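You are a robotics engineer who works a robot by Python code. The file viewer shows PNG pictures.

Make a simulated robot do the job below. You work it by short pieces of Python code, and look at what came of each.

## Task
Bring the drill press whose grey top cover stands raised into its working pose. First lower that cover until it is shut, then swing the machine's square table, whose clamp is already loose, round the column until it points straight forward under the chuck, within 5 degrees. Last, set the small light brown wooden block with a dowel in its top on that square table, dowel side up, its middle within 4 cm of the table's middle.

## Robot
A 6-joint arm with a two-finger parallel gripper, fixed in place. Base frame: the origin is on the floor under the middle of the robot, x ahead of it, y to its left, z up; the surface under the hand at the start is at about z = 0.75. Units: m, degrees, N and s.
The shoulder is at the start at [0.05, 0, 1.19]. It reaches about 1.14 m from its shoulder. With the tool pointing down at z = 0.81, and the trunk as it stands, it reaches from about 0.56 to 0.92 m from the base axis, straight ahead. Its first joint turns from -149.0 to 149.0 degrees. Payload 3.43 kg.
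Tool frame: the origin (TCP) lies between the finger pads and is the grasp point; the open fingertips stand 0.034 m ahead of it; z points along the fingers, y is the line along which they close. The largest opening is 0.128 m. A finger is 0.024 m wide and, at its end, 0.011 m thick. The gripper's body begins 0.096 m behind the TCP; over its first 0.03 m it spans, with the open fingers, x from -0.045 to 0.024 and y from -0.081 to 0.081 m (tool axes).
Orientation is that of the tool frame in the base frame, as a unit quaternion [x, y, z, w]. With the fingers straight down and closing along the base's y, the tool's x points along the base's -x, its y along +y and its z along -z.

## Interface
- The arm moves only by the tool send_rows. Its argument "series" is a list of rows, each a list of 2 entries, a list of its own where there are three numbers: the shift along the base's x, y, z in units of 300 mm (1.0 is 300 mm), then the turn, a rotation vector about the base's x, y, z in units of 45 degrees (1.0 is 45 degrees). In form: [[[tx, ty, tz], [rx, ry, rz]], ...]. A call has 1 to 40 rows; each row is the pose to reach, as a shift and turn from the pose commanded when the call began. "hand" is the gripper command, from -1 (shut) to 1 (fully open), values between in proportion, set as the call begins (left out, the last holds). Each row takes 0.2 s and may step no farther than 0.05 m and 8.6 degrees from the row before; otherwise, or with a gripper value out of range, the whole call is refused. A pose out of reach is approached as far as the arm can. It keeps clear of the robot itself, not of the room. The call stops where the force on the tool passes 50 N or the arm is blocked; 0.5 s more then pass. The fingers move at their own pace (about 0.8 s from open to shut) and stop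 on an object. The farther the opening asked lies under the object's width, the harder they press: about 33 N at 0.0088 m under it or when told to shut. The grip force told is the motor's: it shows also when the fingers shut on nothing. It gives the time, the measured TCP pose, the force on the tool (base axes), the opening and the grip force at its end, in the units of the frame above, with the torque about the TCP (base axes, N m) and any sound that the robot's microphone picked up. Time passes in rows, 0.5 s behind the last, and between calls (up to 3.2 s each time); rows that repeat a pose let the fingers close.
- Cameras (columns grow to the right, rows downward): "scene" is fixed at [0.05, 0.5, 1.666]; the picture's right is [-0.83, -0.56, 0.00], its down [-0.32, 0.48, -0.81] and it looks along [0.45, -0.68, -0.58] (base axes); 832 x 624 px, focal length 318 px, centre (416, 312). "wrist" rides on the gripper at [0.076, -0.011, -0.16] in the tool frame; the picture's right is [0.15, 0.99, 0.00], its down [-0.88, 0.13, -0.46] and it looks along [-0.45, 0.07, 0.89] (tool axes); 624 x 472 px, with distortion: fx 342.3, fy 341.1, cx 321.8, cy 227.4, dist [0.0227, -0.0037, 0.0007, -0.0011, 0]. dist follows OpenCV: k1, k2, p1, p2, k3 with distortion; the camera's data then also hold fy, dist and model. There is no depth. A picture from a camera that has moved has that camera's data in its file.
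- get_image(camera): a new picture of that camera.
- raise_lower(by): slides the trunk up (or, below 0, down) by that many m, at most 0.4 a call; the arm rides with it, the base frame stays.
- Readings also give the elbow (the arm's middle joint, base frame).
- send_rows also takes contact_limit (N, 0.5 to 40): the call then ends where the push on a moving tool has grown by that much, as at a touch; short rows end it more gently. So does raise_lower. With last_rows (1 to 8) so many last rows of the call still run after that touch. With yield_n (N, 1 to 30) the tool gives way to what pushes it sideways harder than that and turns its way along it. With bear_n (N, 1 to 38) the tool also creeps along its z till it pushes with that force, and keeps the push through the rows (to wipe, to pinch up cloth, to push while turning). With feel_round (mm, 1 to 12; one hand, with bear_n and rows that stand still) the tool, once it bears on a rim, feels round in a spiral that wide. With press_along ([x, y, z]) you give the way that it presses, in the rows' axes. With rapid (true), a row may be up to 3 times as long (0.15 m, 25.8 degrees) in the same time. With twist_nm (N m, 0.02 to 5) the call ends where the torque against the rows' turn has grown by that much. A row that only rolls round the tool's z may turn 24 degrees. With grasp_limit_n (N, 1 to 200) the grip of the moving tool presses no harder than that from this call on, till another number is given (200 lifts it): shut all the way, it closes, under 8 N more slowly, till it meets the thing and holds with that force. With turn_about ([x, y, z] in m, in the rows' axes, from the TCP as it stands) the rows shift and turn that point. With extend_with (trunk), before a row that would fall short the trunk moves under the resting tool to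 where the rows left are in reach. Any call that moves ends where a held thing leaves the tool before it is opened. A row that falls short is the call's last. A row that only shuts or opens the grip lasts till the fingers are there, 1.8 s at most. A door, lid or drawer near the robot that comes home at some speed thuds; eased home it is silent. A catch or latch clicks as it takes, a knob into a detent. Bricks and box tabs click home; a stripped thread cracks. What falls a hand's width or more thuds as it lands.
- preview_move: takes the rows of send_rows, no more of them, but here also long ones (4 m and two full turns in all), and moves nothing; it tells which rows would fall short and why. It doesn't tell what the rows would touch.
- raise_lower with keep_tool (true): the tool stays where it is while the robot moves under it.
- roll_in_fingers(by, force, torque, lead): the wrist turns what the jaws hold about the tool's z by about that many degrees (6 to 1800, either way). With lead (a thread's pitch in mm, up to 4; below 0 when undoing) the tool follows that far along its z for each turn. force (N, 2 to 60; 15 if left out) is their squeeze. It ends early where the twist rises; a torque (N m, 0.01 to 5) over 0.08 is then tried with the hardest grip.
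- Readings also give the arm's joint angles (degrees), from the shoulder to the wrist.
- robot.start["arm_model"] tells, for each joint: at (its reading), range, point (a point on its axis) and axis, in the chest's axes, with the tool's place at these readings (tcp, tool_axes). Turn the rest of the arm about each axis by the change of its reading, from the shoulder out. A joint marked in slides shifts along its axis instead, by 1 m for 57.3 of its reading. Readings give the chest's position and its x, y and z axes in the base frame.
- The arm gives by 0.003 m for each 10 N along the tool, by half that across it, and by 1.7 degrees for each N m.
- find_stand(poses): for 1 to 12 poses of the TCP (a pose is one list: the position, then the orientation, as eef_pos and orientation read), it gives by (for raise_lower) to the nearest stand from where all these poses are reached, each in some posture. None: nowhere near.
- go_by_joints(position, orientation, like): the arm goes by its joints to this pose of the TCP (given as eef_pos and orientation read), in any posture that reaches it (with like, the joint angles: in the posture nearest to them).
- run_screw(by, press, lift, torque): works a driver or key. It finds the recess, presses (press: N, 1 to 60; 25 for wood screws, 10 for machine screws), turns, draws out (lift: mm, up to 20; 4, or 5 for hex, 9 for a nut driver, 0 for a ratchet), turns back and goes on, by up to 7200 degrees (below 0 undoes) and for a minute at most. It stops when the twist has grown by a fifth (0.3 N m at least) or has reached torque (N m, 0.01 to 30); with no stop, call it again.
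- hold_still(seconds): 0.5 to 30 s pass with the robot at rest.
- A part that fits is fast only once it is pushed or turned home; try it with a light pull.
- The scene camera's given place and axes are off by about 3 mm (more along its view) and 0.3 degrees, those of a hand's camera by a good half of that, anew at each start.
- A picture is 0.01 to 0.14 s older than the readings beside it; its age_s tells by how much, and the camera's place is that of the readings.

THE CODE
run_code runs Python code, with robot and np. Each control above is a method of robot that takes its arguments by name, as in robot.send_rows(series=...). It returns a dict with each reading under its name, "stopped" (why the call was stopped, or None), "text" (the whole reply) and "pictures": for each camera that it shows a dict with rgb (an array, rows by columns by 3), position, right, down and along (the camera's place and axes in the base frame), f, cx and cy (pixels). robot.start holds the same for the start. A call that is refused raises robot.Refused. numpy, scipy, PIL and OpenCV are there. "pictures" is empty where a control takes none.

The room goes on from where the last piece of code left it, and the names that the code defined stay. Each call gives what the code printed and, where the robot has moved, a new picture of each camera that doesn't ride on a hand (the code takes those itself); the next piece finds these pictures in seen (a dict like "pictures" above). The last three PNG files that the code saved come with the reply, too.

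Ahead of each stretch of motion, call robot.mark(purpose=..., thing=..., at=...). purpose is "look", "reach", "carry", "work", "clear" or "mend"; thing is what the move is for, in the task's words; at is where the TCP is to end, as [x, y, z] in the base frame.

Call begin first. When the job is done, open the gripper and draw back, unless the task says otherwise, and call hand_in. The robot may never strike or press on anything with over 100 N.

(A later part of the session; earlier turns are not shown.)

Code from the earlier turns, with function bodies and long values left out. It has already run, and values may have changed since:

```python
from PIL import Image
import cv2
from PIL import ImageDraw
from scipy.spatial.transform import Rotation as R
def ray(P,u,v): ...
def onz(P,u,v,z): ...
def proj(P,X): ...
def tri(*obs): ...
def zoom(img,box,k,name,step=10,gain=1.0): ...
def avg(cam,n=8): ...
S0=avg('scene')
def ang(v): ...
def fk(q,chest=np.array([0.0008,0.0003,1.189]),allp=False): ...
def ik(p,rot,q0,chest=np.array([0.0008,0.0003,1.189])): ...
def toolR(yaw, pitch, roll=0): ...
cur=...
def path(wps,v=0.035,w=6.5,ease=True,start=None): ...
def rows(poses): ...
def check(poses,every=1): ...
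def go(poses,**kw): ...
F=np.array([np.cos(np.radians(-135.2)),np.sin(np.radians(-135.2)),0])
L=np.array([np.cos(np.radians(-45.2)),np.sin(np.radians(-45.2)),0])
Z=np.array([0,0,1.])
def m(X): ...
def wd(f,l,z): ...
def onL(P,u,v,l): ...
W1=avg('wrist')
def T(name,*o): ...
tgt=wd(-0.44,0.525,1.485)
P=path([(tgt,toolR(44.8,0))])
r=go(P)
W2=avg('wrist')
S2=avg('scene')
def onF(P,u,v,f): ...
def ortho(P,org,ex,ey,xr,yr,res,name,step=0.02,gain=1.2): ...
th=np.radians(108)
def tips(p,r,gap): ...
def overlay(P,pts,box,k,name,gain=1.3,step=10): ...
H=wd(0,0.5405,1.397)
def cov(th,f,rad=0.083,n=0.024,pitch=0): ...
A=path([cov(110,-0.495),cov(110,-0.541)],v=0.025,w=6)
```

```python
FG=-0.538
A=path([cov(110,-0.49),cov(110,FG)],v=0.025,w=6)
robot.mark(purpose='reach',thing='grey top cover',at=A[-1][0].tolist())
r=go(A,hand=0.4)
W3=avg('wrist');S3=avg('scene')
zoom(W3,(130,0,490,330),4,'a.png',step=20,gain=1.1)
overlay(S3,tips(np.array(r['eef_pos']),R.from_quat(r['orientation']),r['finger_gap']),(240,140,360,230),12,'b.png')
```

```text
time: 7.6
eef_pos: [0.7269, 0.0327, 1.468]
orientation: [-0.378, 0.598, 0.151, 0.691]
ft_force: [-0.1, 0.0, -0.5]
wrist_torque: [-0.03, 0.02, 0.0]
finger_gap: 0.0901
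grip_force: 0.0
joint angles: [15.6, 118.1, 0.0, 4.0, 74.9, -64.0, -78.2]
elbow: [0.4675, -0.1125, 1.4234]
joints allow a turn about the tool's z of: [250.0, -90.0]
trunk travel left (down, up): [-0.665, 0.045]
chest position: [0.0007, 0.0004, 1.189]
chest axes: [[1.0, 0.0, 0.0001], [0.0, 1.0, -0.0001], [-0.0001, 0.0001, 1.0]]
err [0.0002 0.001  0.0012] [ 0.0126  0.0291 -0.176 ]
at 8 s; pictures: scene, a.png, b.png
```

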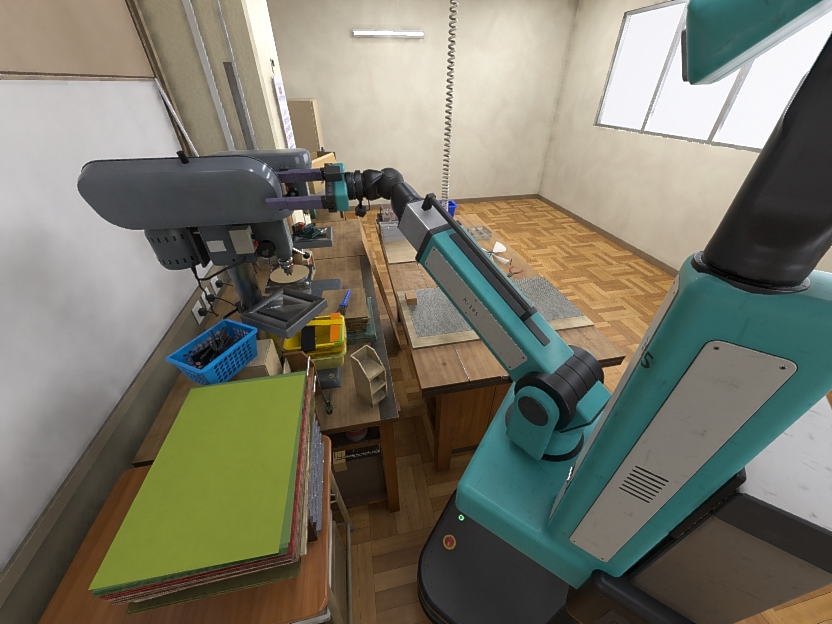

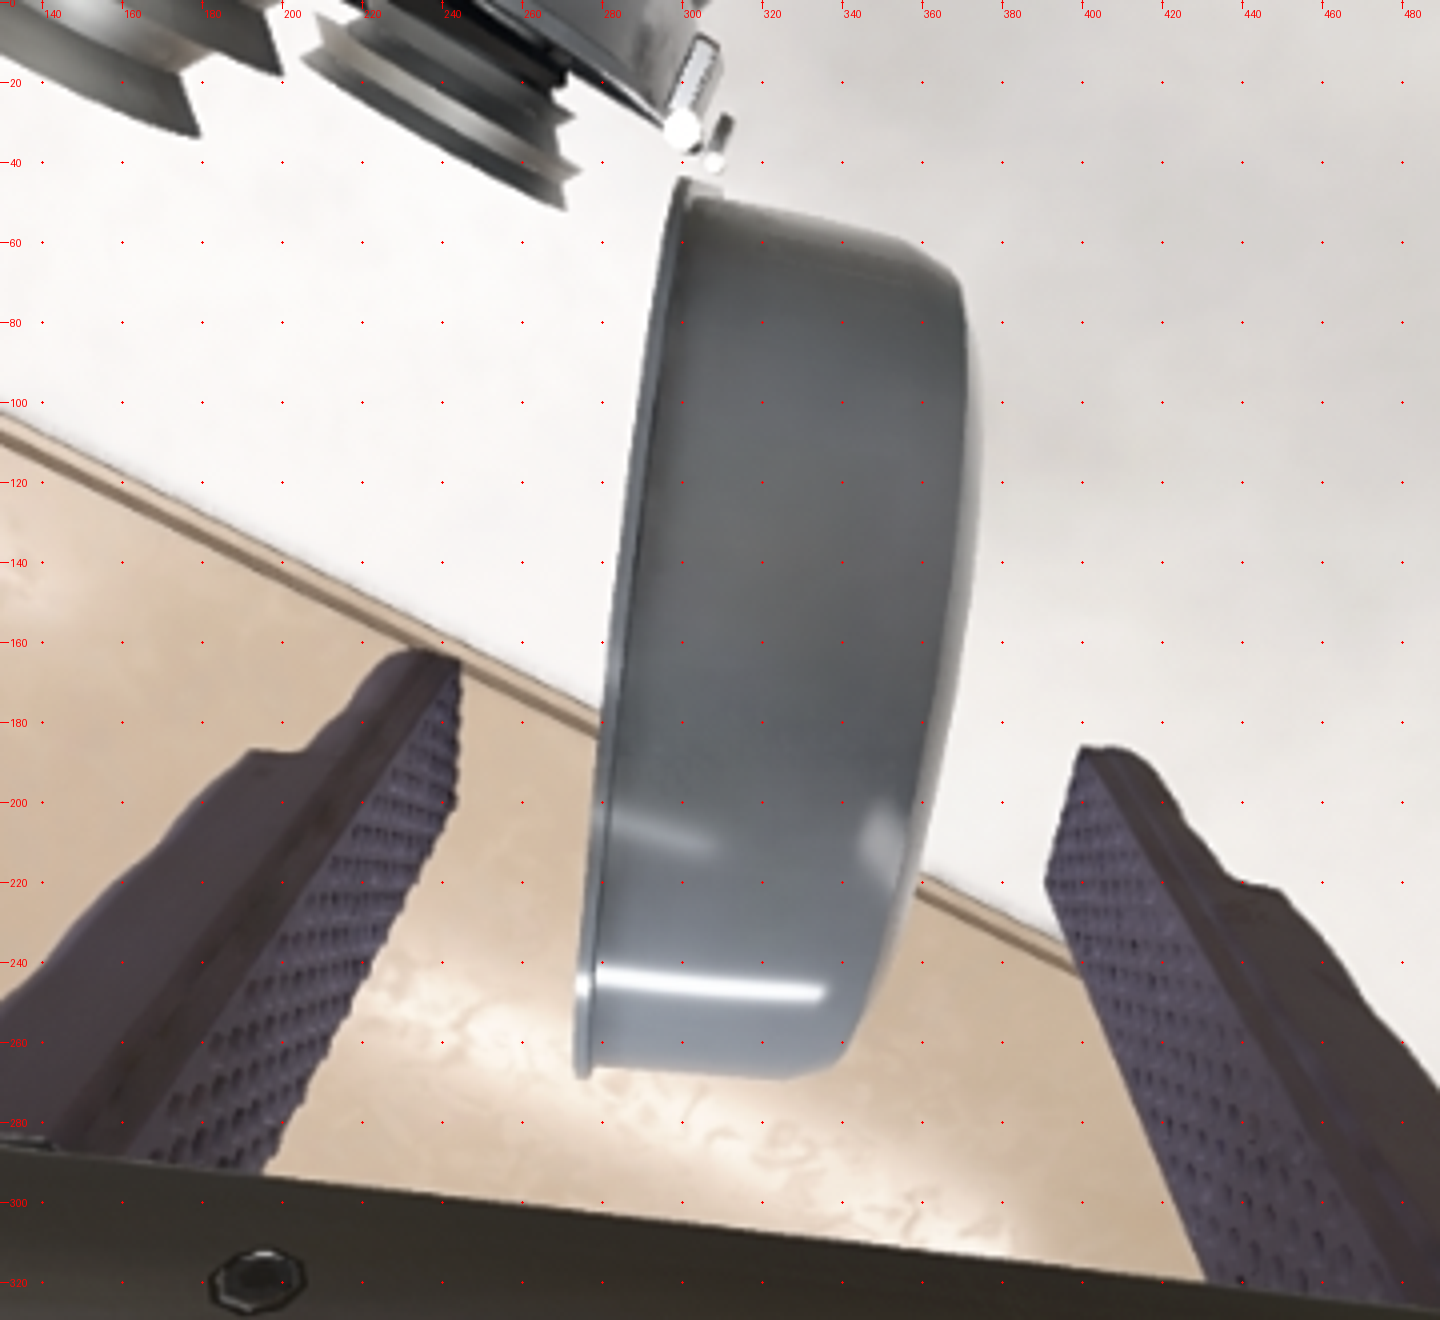

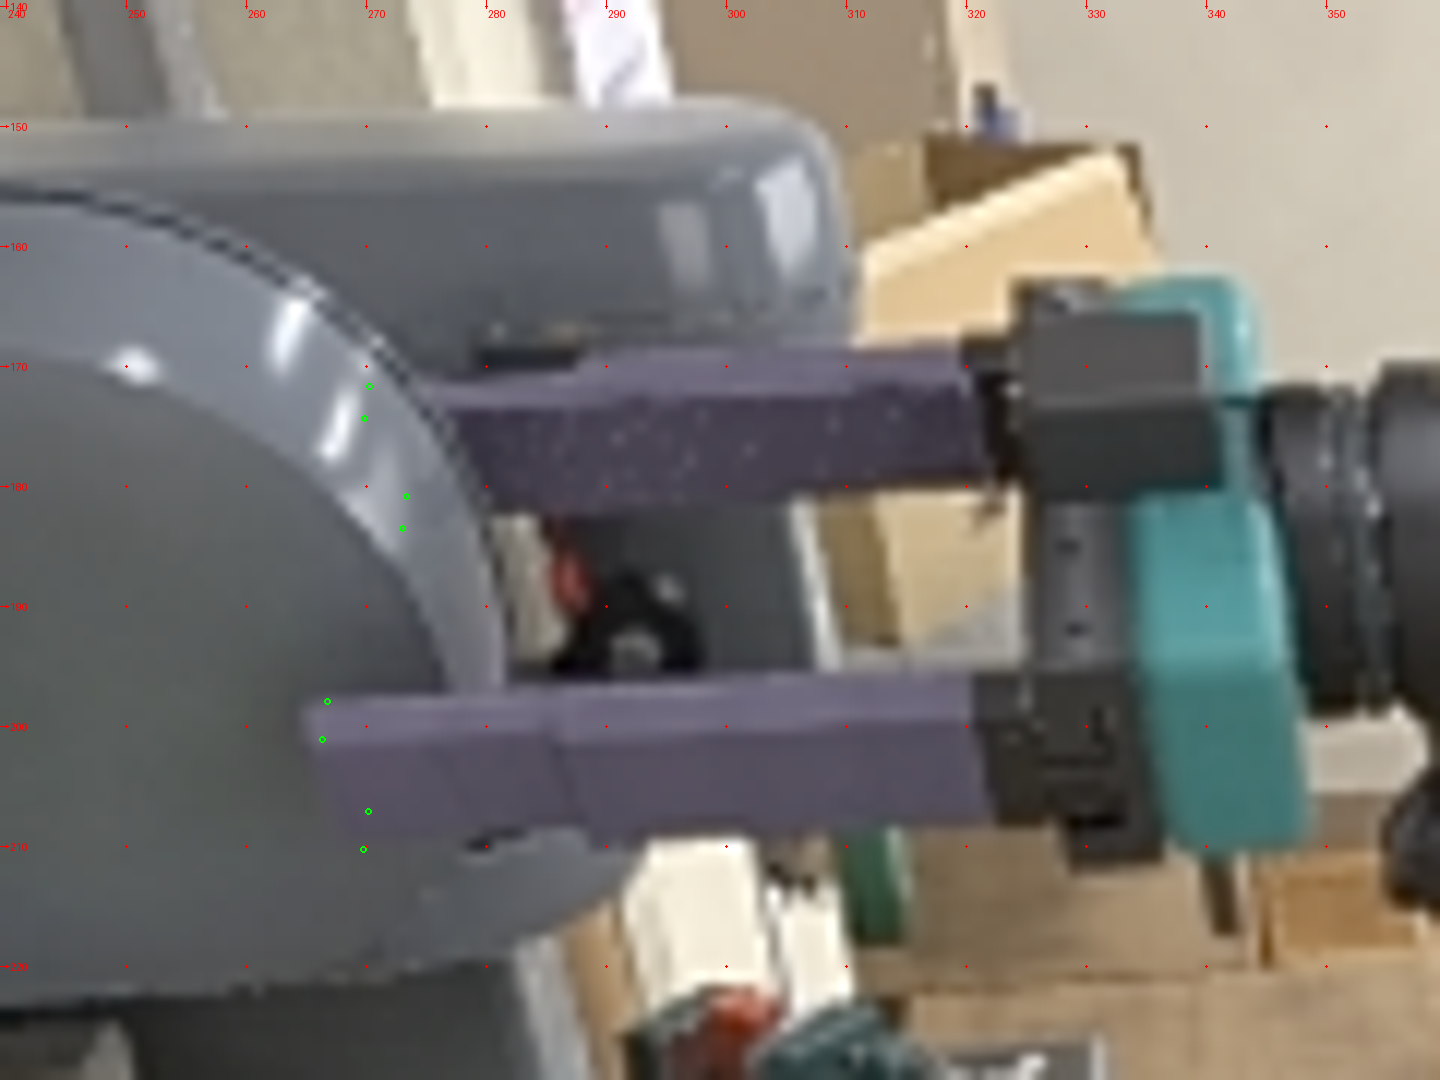

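```python
T('hinge1',(W2,318.7,31.8),(W3,300,32))
print([m(onF(W3,300,32,f)) for f in(-.62,-.64,-.66)],[m(onF(W3,308,40,f)) for f in(-.8,-.85)])
print(proj(W3,tips(np.array(r['eef_pos']),R.from_quat(r['orientation']),r['finger_gap'])))
robot.mark(purpose='reach',thing='grey top cover',at=cur['p'].tolist())
r=go([(cur['p'],cur['r'])],hand=-1,grasp_limit_n=10)
W4=avg('wrist')
zoom(W4,(130,0,490,330),4,'a.png',step=20,gain=1.1)
```

```text
hinge1 [0.8295 0.0613 1.3974] m [-0.6318  0.541   1.3974] [0.0002, 0.0002]
[array([-0.62  ,  0.54  ,  1.3977]), array([-0.64  ,  0.5415,  1.3974]), array([-0.66  ,  0.5429,  1.3971])] [array([-0.8   ,  0.5422,  1.3975]), array([-0.85  ,  0.5445,  1.397 ])]
[[242.7319 201.7703]
 [244.3437 163.5507]
 [224.3012 199.355 ]
 [224.8926 160.8276]
 [388.2164 220.8249]
 [397.5873 184.8056]
 [405.4328 223.0785]
 [415.6975 187.2937]]
time: 11.1
eef_pos: [0.725, 0.0333, 1.4685]
orientation: [-0.38, 0.597, 0.153, 0.69]
ft_force: [-2.8, 2.7, -0.6]
mean force: [-0.35, 0.0, -0.13]
wrist_torque: [0.04, 0.0, -0.09]
finger_gap: 0.0468
grip_force: 9.4
joint angles: [15.6, 118.1, 0.0, 4.0, 75.0, -64.2, -78.4]
elbow: [0.4633, -0.1135, 1.4178]
joints allow a turn about the tool's z of: [250.0, -90.0]
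trunk travel left (down, up): [-0.665, 0.045]
chest position: [0.0004, 0.0004, 1.189]
chest axes: [[1.0, 0.0, 0.0004], [0.0, 1.0, -0.0001], [-0.0004, 0.0001, 1.0]]
err [-0.0017  0.0016  0.0017] [-0.0348  0.0704  0.1798]
at 11 s; pictures: scene, a.png
```

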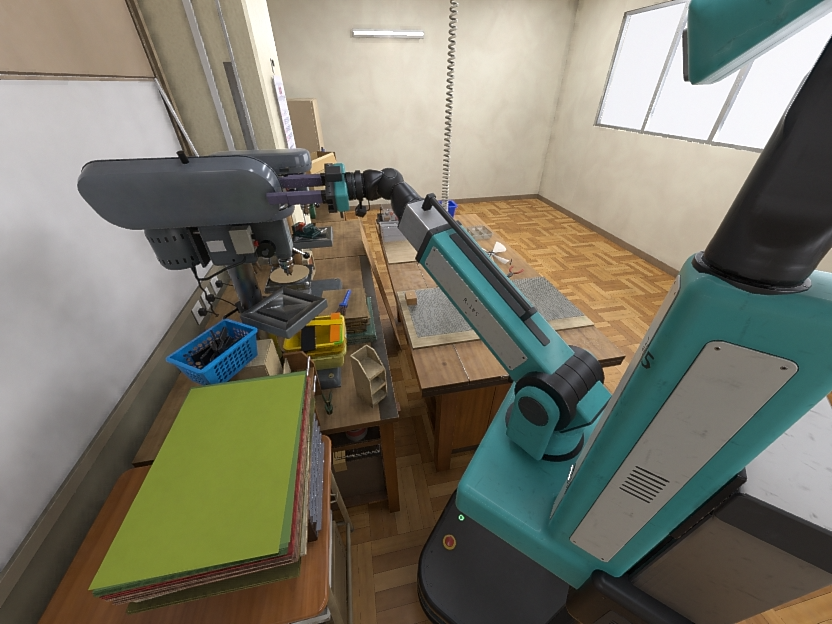

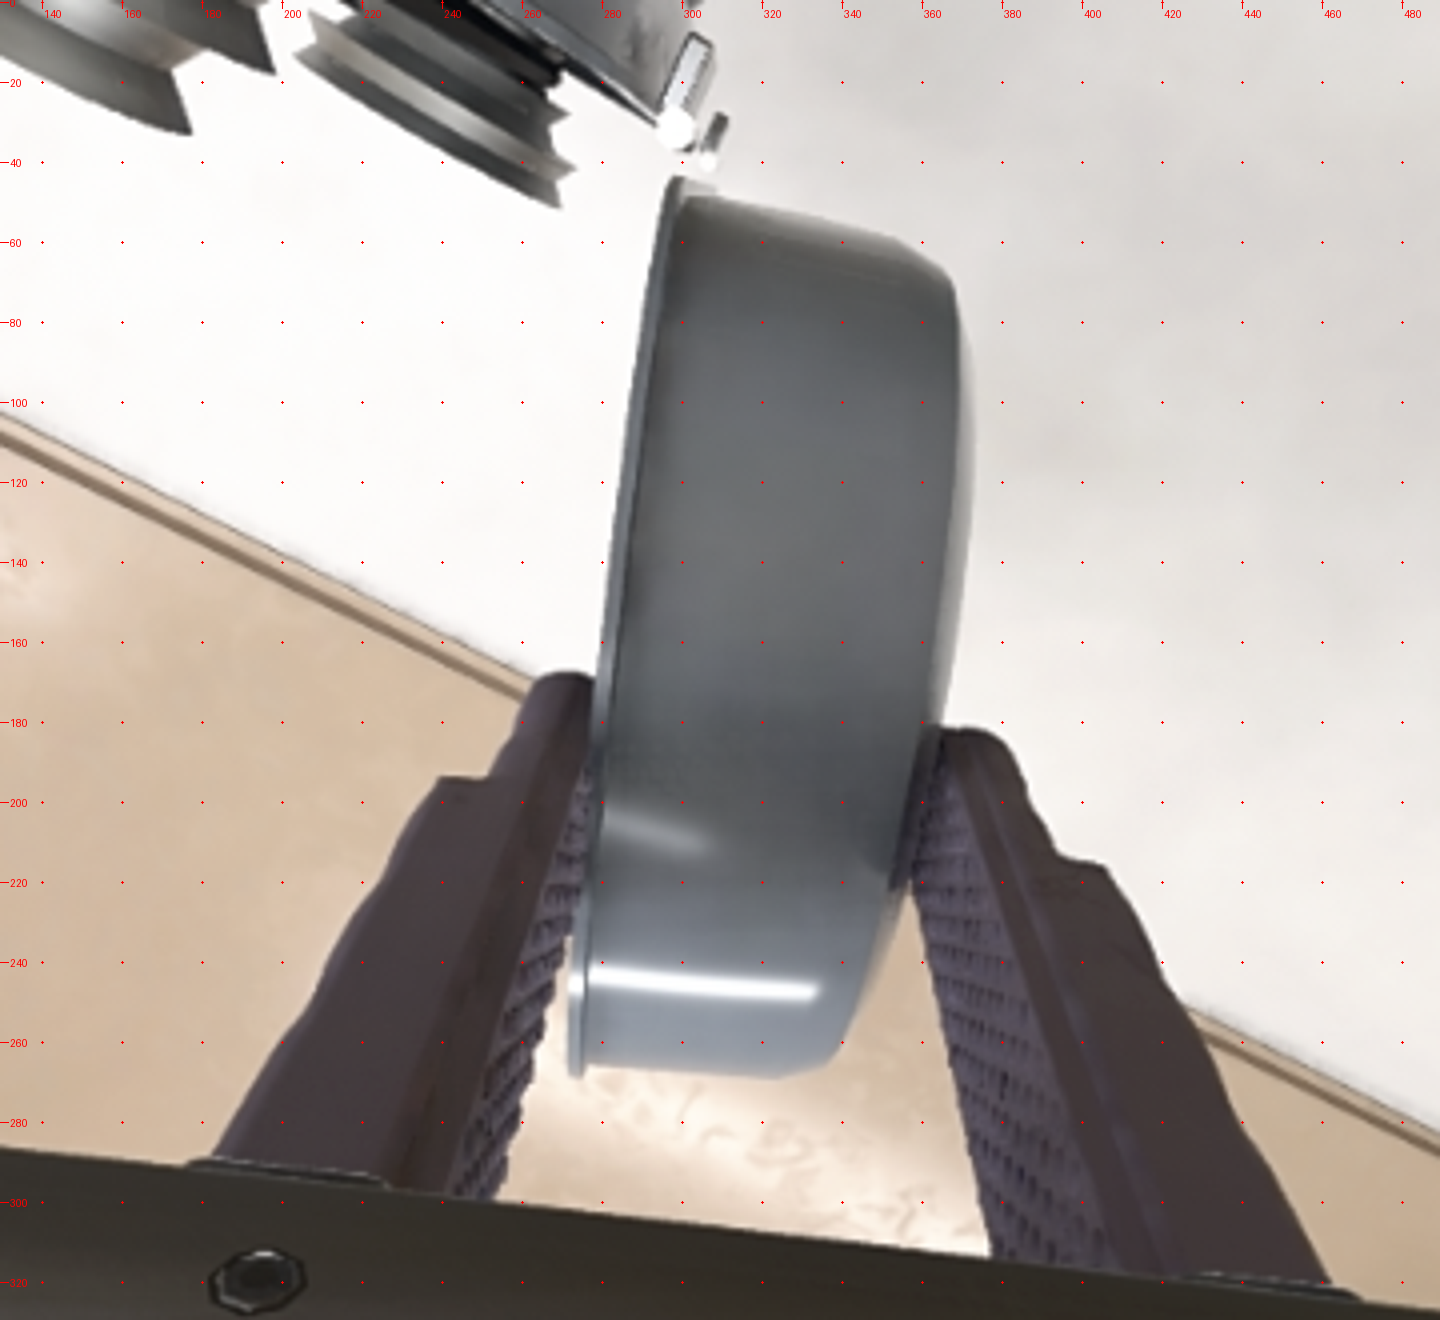

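```python
def ease(a,b,n):
    wt=np.ones(n);wt[[0,-1]]=.35;wt[[1,-2]]=.75
    return a+(b-a)*np.cumsum(wt)/wt.sum()
A=[cov(t,FG) for t in ease(110,22,20)]
robot.mark(purpose='work',thing='grey top cover',at=A[-1][0].tolist())
r=go(A)
W5=avg('wrist');S5=avg('scene')
zoom(W5,(130,0,490,330),4,'a.png',step=20,gain=1.1)
zoom(S5,(180,140,360,250),8,'b.png',gain=1.3)
print(m(np.array(r['ft_force'])),m(np.array(r['wrist_torque'])))
```

```text
time: 15.4
eef_pos: [0.8096, -0.0538, 1.4491]
orientation: [0.147, 0.69, 0.593, 0.388]
ft_force: [0.1, -2.4, 1.0]
wrist_torque: [0.38, 0.16, 0.0]
finger_gap: 0.047
grip_force: 10.3
joint angles: [21.2, 112.5, 0.0, 9.2, 80.6, -67.8, 3.1]
elbow: [0.5479, -0.1937, 1.4094]
joints allow a turn about the tool's z of: [170.0, -170.0]
trunk travel left (down, up): [-0.665, 0.045]
chest position: [0.0007, -0.0001, 1.1889]
chest axes: [[1.0, 0.0, 0.0001], [0.0, 1.0, 0.0003], [-0.0001, -0.0003, 1.0]]
err [-0.0009 -0.0011 -0.0012] [ 0.77    0.4023 -0.0216]
[1.6202 1.7734 1.    ] [-0.3824  0.1542  0.    ]
at 15 s; pictures: scene, a.png, b.png
```

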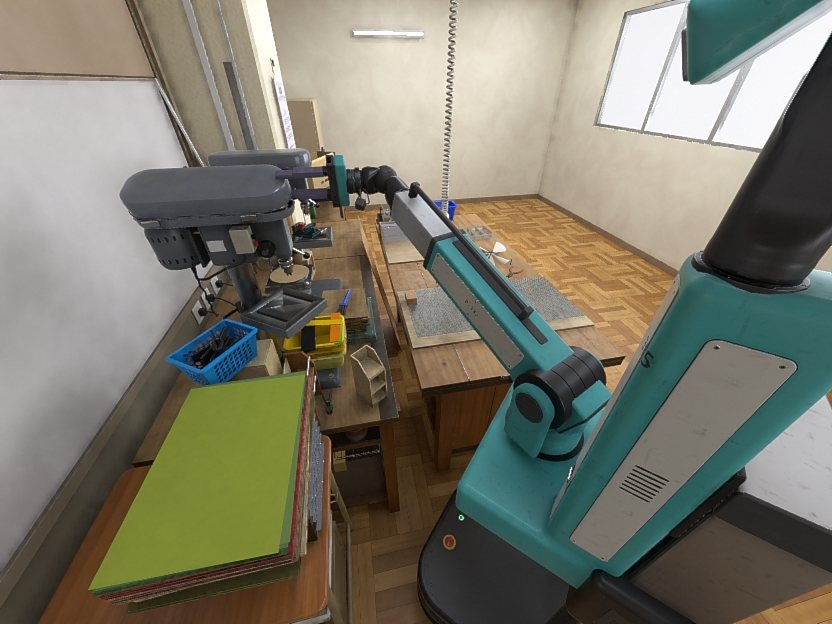

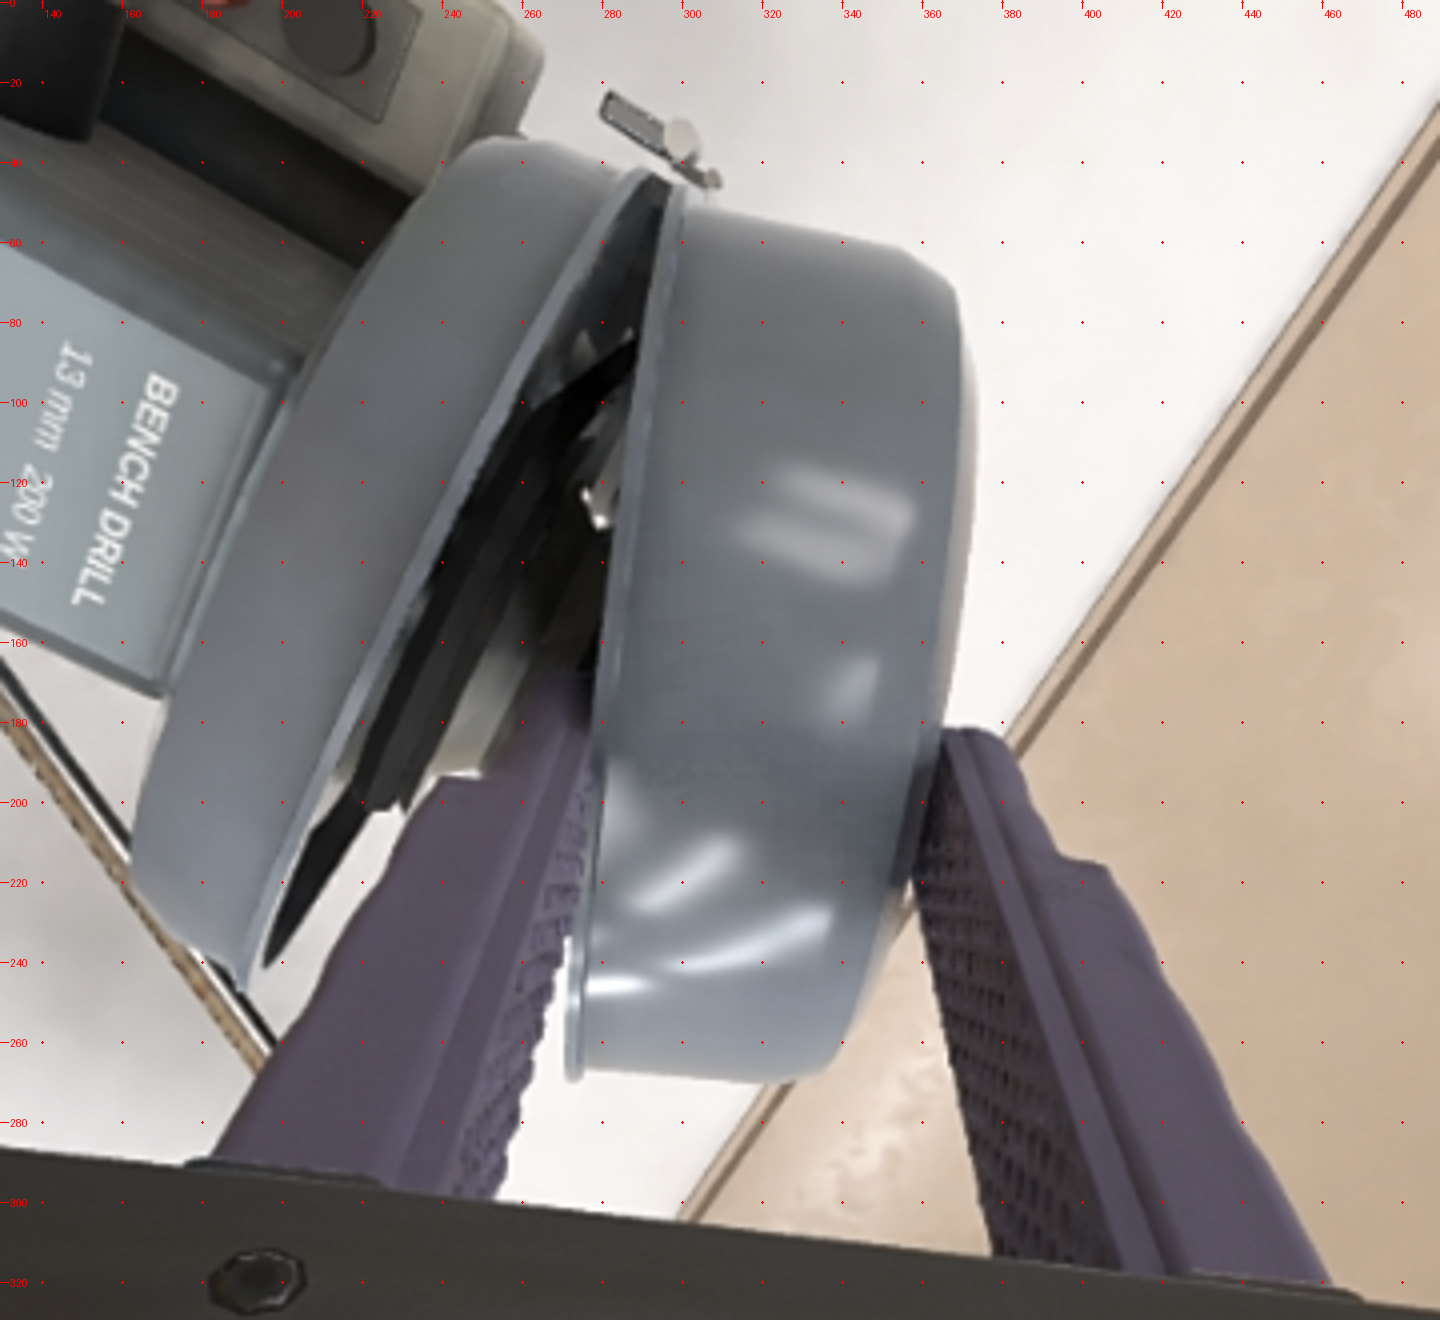

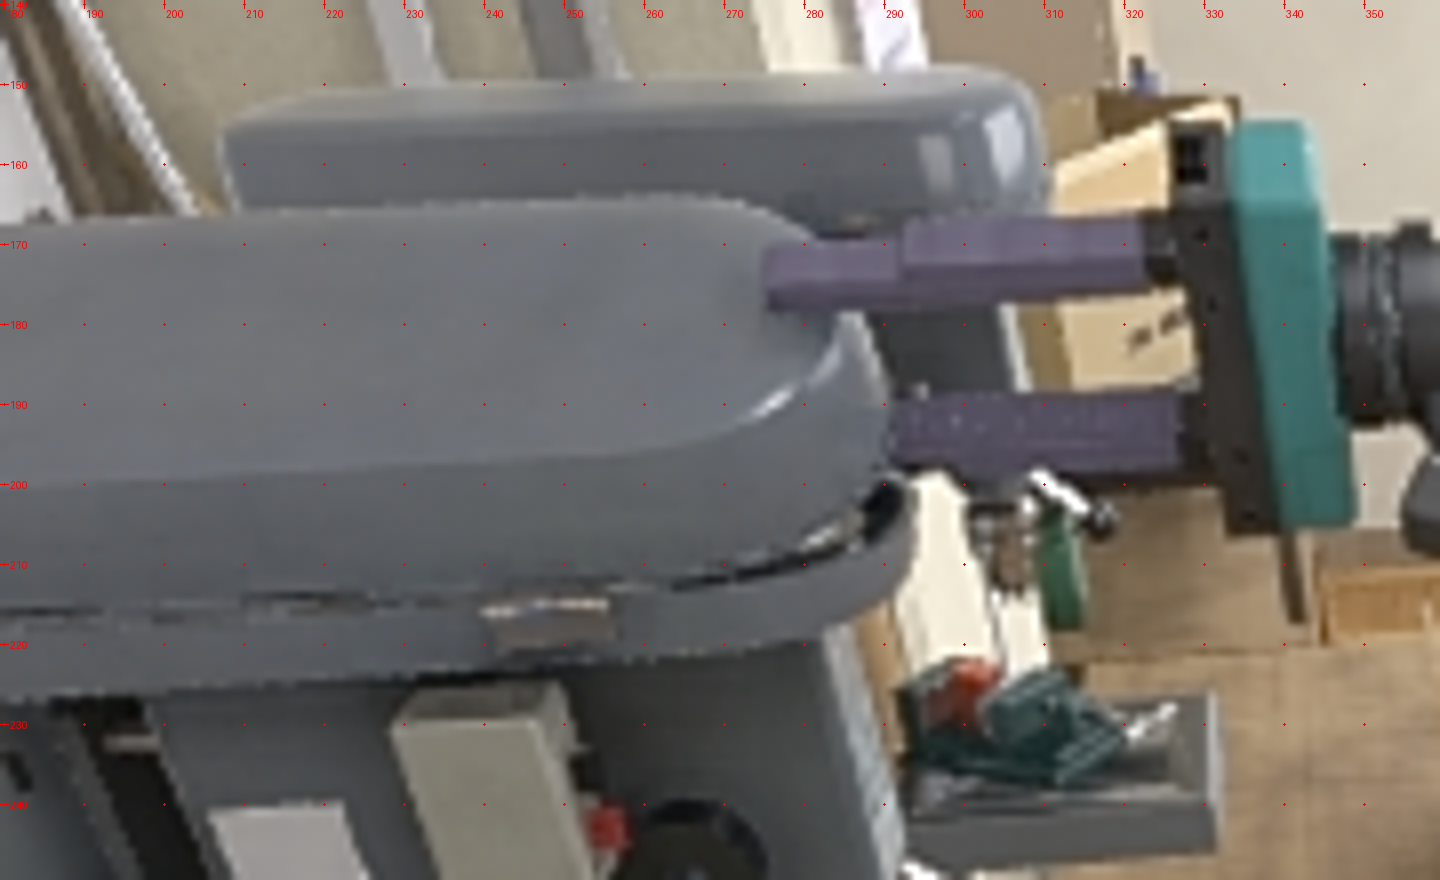

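```python
def cs(P):
    Q=dict(P);Q['cx']=P['cx']-1.4;Q['cy']=P['cy']-0.6;return Q
def outline(th,f0,hw,Rc,n,rc=0.0815):
    pts=[]
    for s in(-1,1):
        for a in np.radians(np.arange(0,91,10)):
            pts.append(cov(th,f0-Rc+Rc*np.cos(a),rc+s*(hw-Rc+Rc*np.sin(a)),n)[0])
    return np.array(pts)
p5=np.array(r['eef_pos']);r5=R.from_quat(r['orientation'])
f0=-0.549
pts=np.r_[outline(21,f0,.077,.066,0),outline(0,f0,.077,.066,0),outline(21,f0-.005,.072,.061,.036)]
overlay(cs(S5),np.r_[pts,tips(p5,r5,.047)],(255,160,315,225),22,'a.png')
overlay(W5,pts,(150,0,420,300),5,'b.png',step=20)
overlay(cs(S0),np.r_[outline(110,f0,.077,.066,0),outline(0,f0,.077,.066,0),outline(110,f0-.005,.072,.061,.036)],(235,150,305,225),20,'c.png')
print([m(t) for t in tips(p5,r5,.047)])
```

```text
[array([-0.5706,  0.6283,  1.4317]), array([-0.5707,  0.606 ,  1.423 ]), array([-0.5707,  0.6323,  1.4214]), array([-0.5707,  0.6099,  1.4127]), array([-0.5704,  0.6114,  1.4755]), array([-0.5705,  0.589 ,  1.4668]), array([-0.5704,  0.6074,  1.4858]), array([-0.5704,  0.585 ,  1.4771])]
at 15 s; pictures: a.png, b.png, c.png
```

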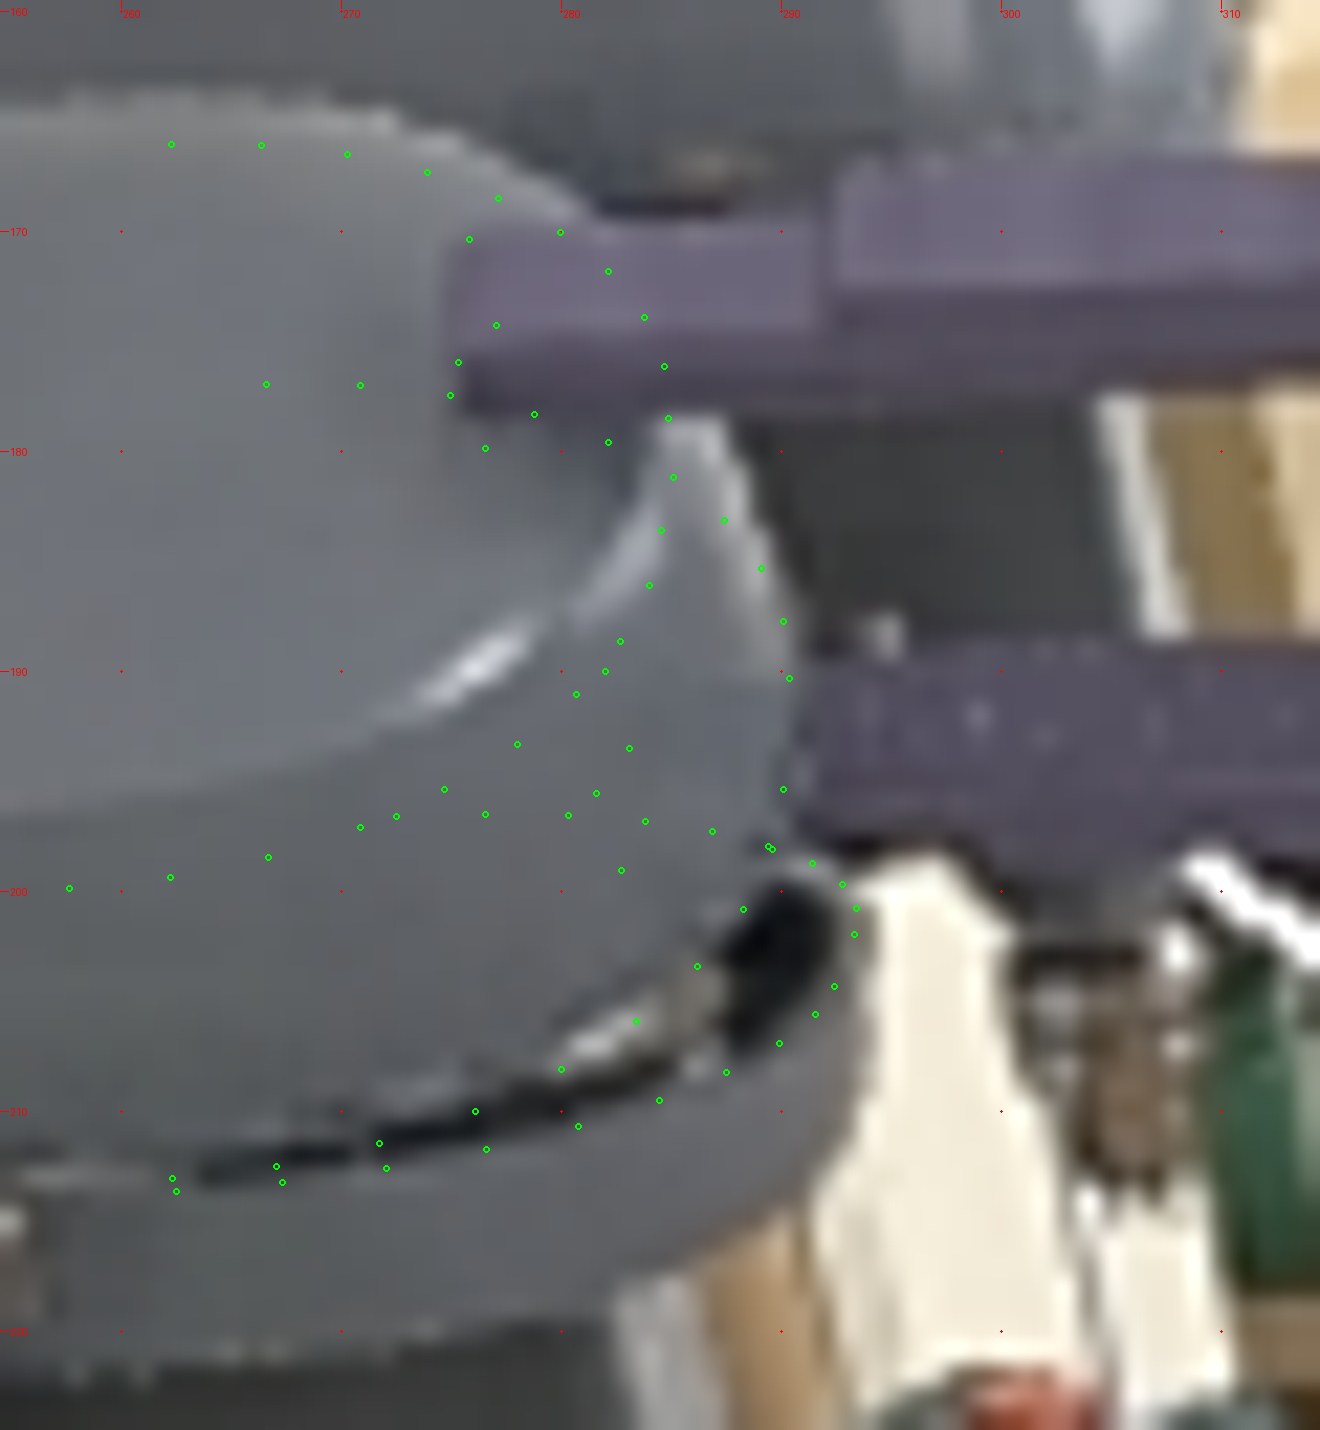

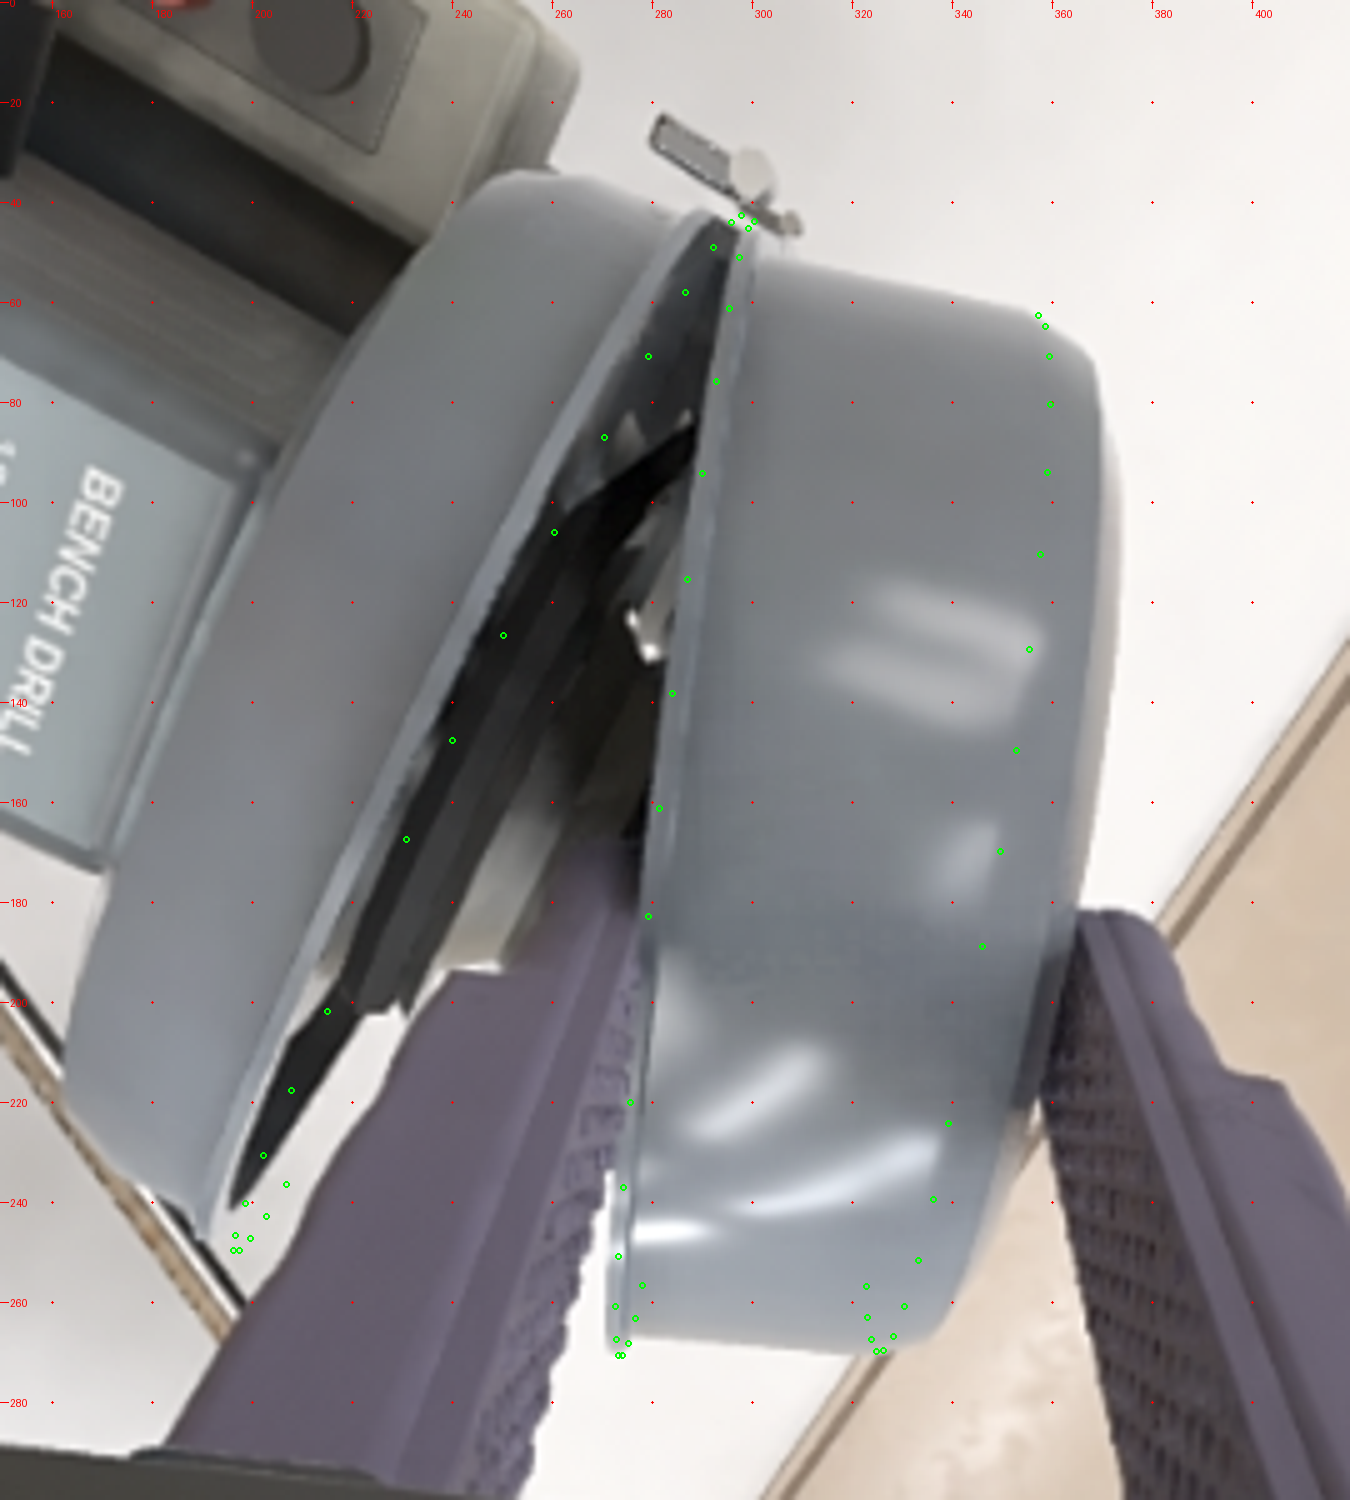

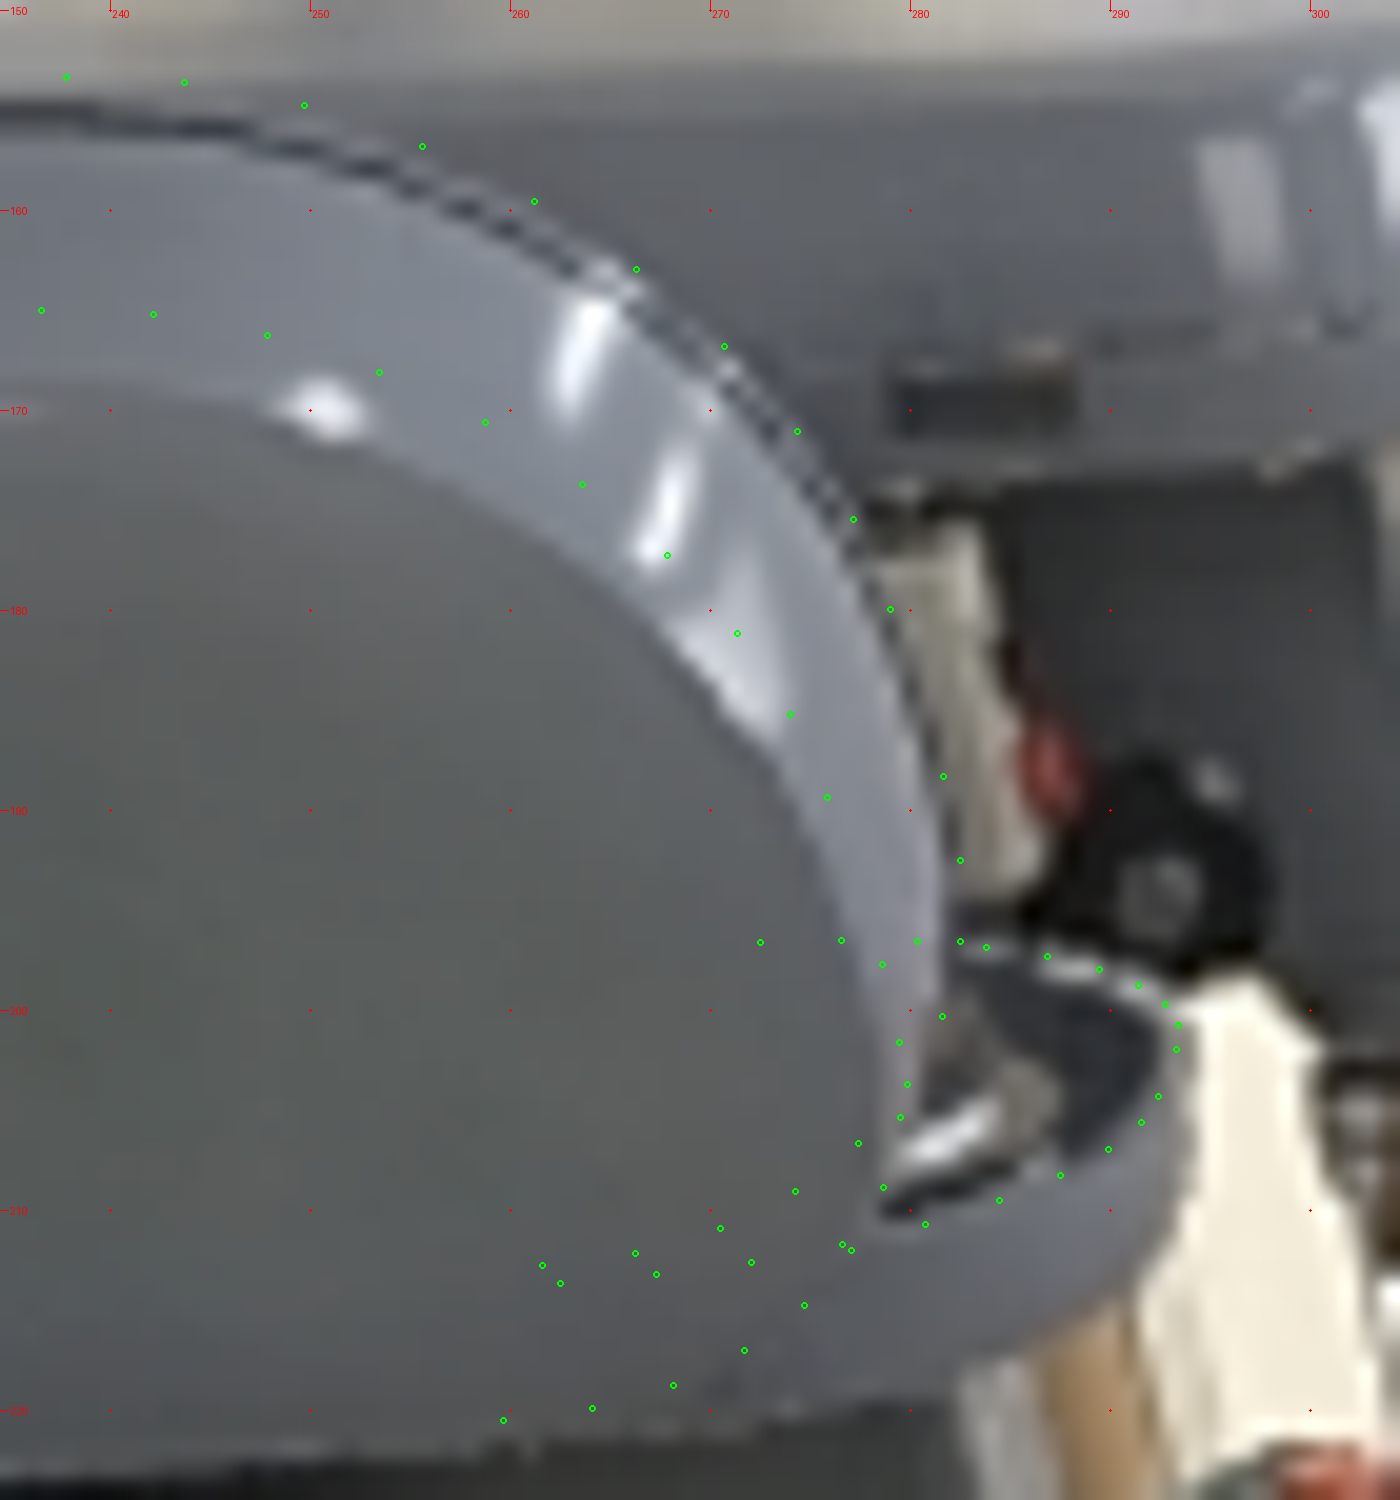

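```python
def cov2(th,f,n,pitch,pt,rad=0.082):
    t=np.radians(th);er=np.cos(t)*L+np.sin(t)*Z
    p,r0=cov(th,f,rad,n); rr=R.from_rotvec(-er*np.radians(pitch))*r0
    return p-rr.apply(pt),rr
def hand(g): return 2*g/0.128-1
def rel(r,th,pt):
    X=np.array(r['eef_pos'])+R.from_quat(r['orientation']).apply(pt)-H
    t=np.radians(th);er=np.cos(t)*L+np.sin(t)*Z;en=-np.sin(t)*L+np.cos(t)*Z
    return np.array([X@F,X@er,X@en])
g=0.053;A=[]
for s in ease(0,1,12):
    s2=np.clip((s-.15)/.85,0,1)
    A.append(cov2(22-7*s,-0.572+0.0135*s2,-0.0025+0.005*s,-15*s2,[0,-g/2,.034],0.083-.001*s))
check(A,4)
robot.mark(purpose='work',thing='grey top cover',at=A[-1][0].tolist())
r=go(A,hand=hand(g))
W6=avg('wrist');S6=avg('scene')
zoom(W6,(130,0,490,330),4,'a.png',step=20,gain=1.1)
zoom(S6,(255,160,335,225),18,'b.png',gain=1.3)
g=r['finger_gap'];print(m(np.array(r['ft_force'])),rel(r,15,[0,-g/2,.034]),rel(r,15,[0,g/2,.034]))
```

```text
0 [ 0.811 -0.053  1.45 ] [ 21.1 112.6   0.    9.1  80.3 -67.9   2.7]
4 [ 0.808 -0.059  1.446] [ 21.9 110.7   0.    9.   86.1 -68.1   1.4]
8 [ 0.804 -0.067  1.44 ] [ 22.6 107.7  -0.    8.7  95.  -68.5  -1.9]
11 [ 0.801 -0.071  1.437] [ 22.8 106.1   0.    8.6  99.6 -68.7  -3.5]
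time: 18.1
eef_pos: [0.8044, -0.068, 1.4357]
orientation: [0.139, 0.597, 0.696, 0.373]
ft_force: [4.3, 4.0, -5.6]
wrist_torque: [0.02, 0.12, 0.07]
finger_gap: 0.0545
grip_force: 3.3
joint angles: [22.6, 106.0, 0.0, 8.6, 99.5, -68.5, -3.3]
elbow: [0.5576, -0.2099, 1.3471]
joints allow a turn about the tool's z of: [170.0, -170.0]
trunk travel left (down, up): [-0.665, 0.045]
chest position: [0.0012, 0.0001, 1.1892]
chest axes: [[1.0, 0.0, -0.0009], [0.0, 1.0, -0.0004], [0.0009, 0.0004, 1.0]]
err [ 0.0031  0.0026 -0.0012] [0.1811 0.3862 0.0438]
[-5.8697  0.1916 -5.6   ] [-0.5627  0.0819  0.0005] [-0.5487  0.0822  0.0531]
at 18 s; pictures: scene, a.png, b.png
```

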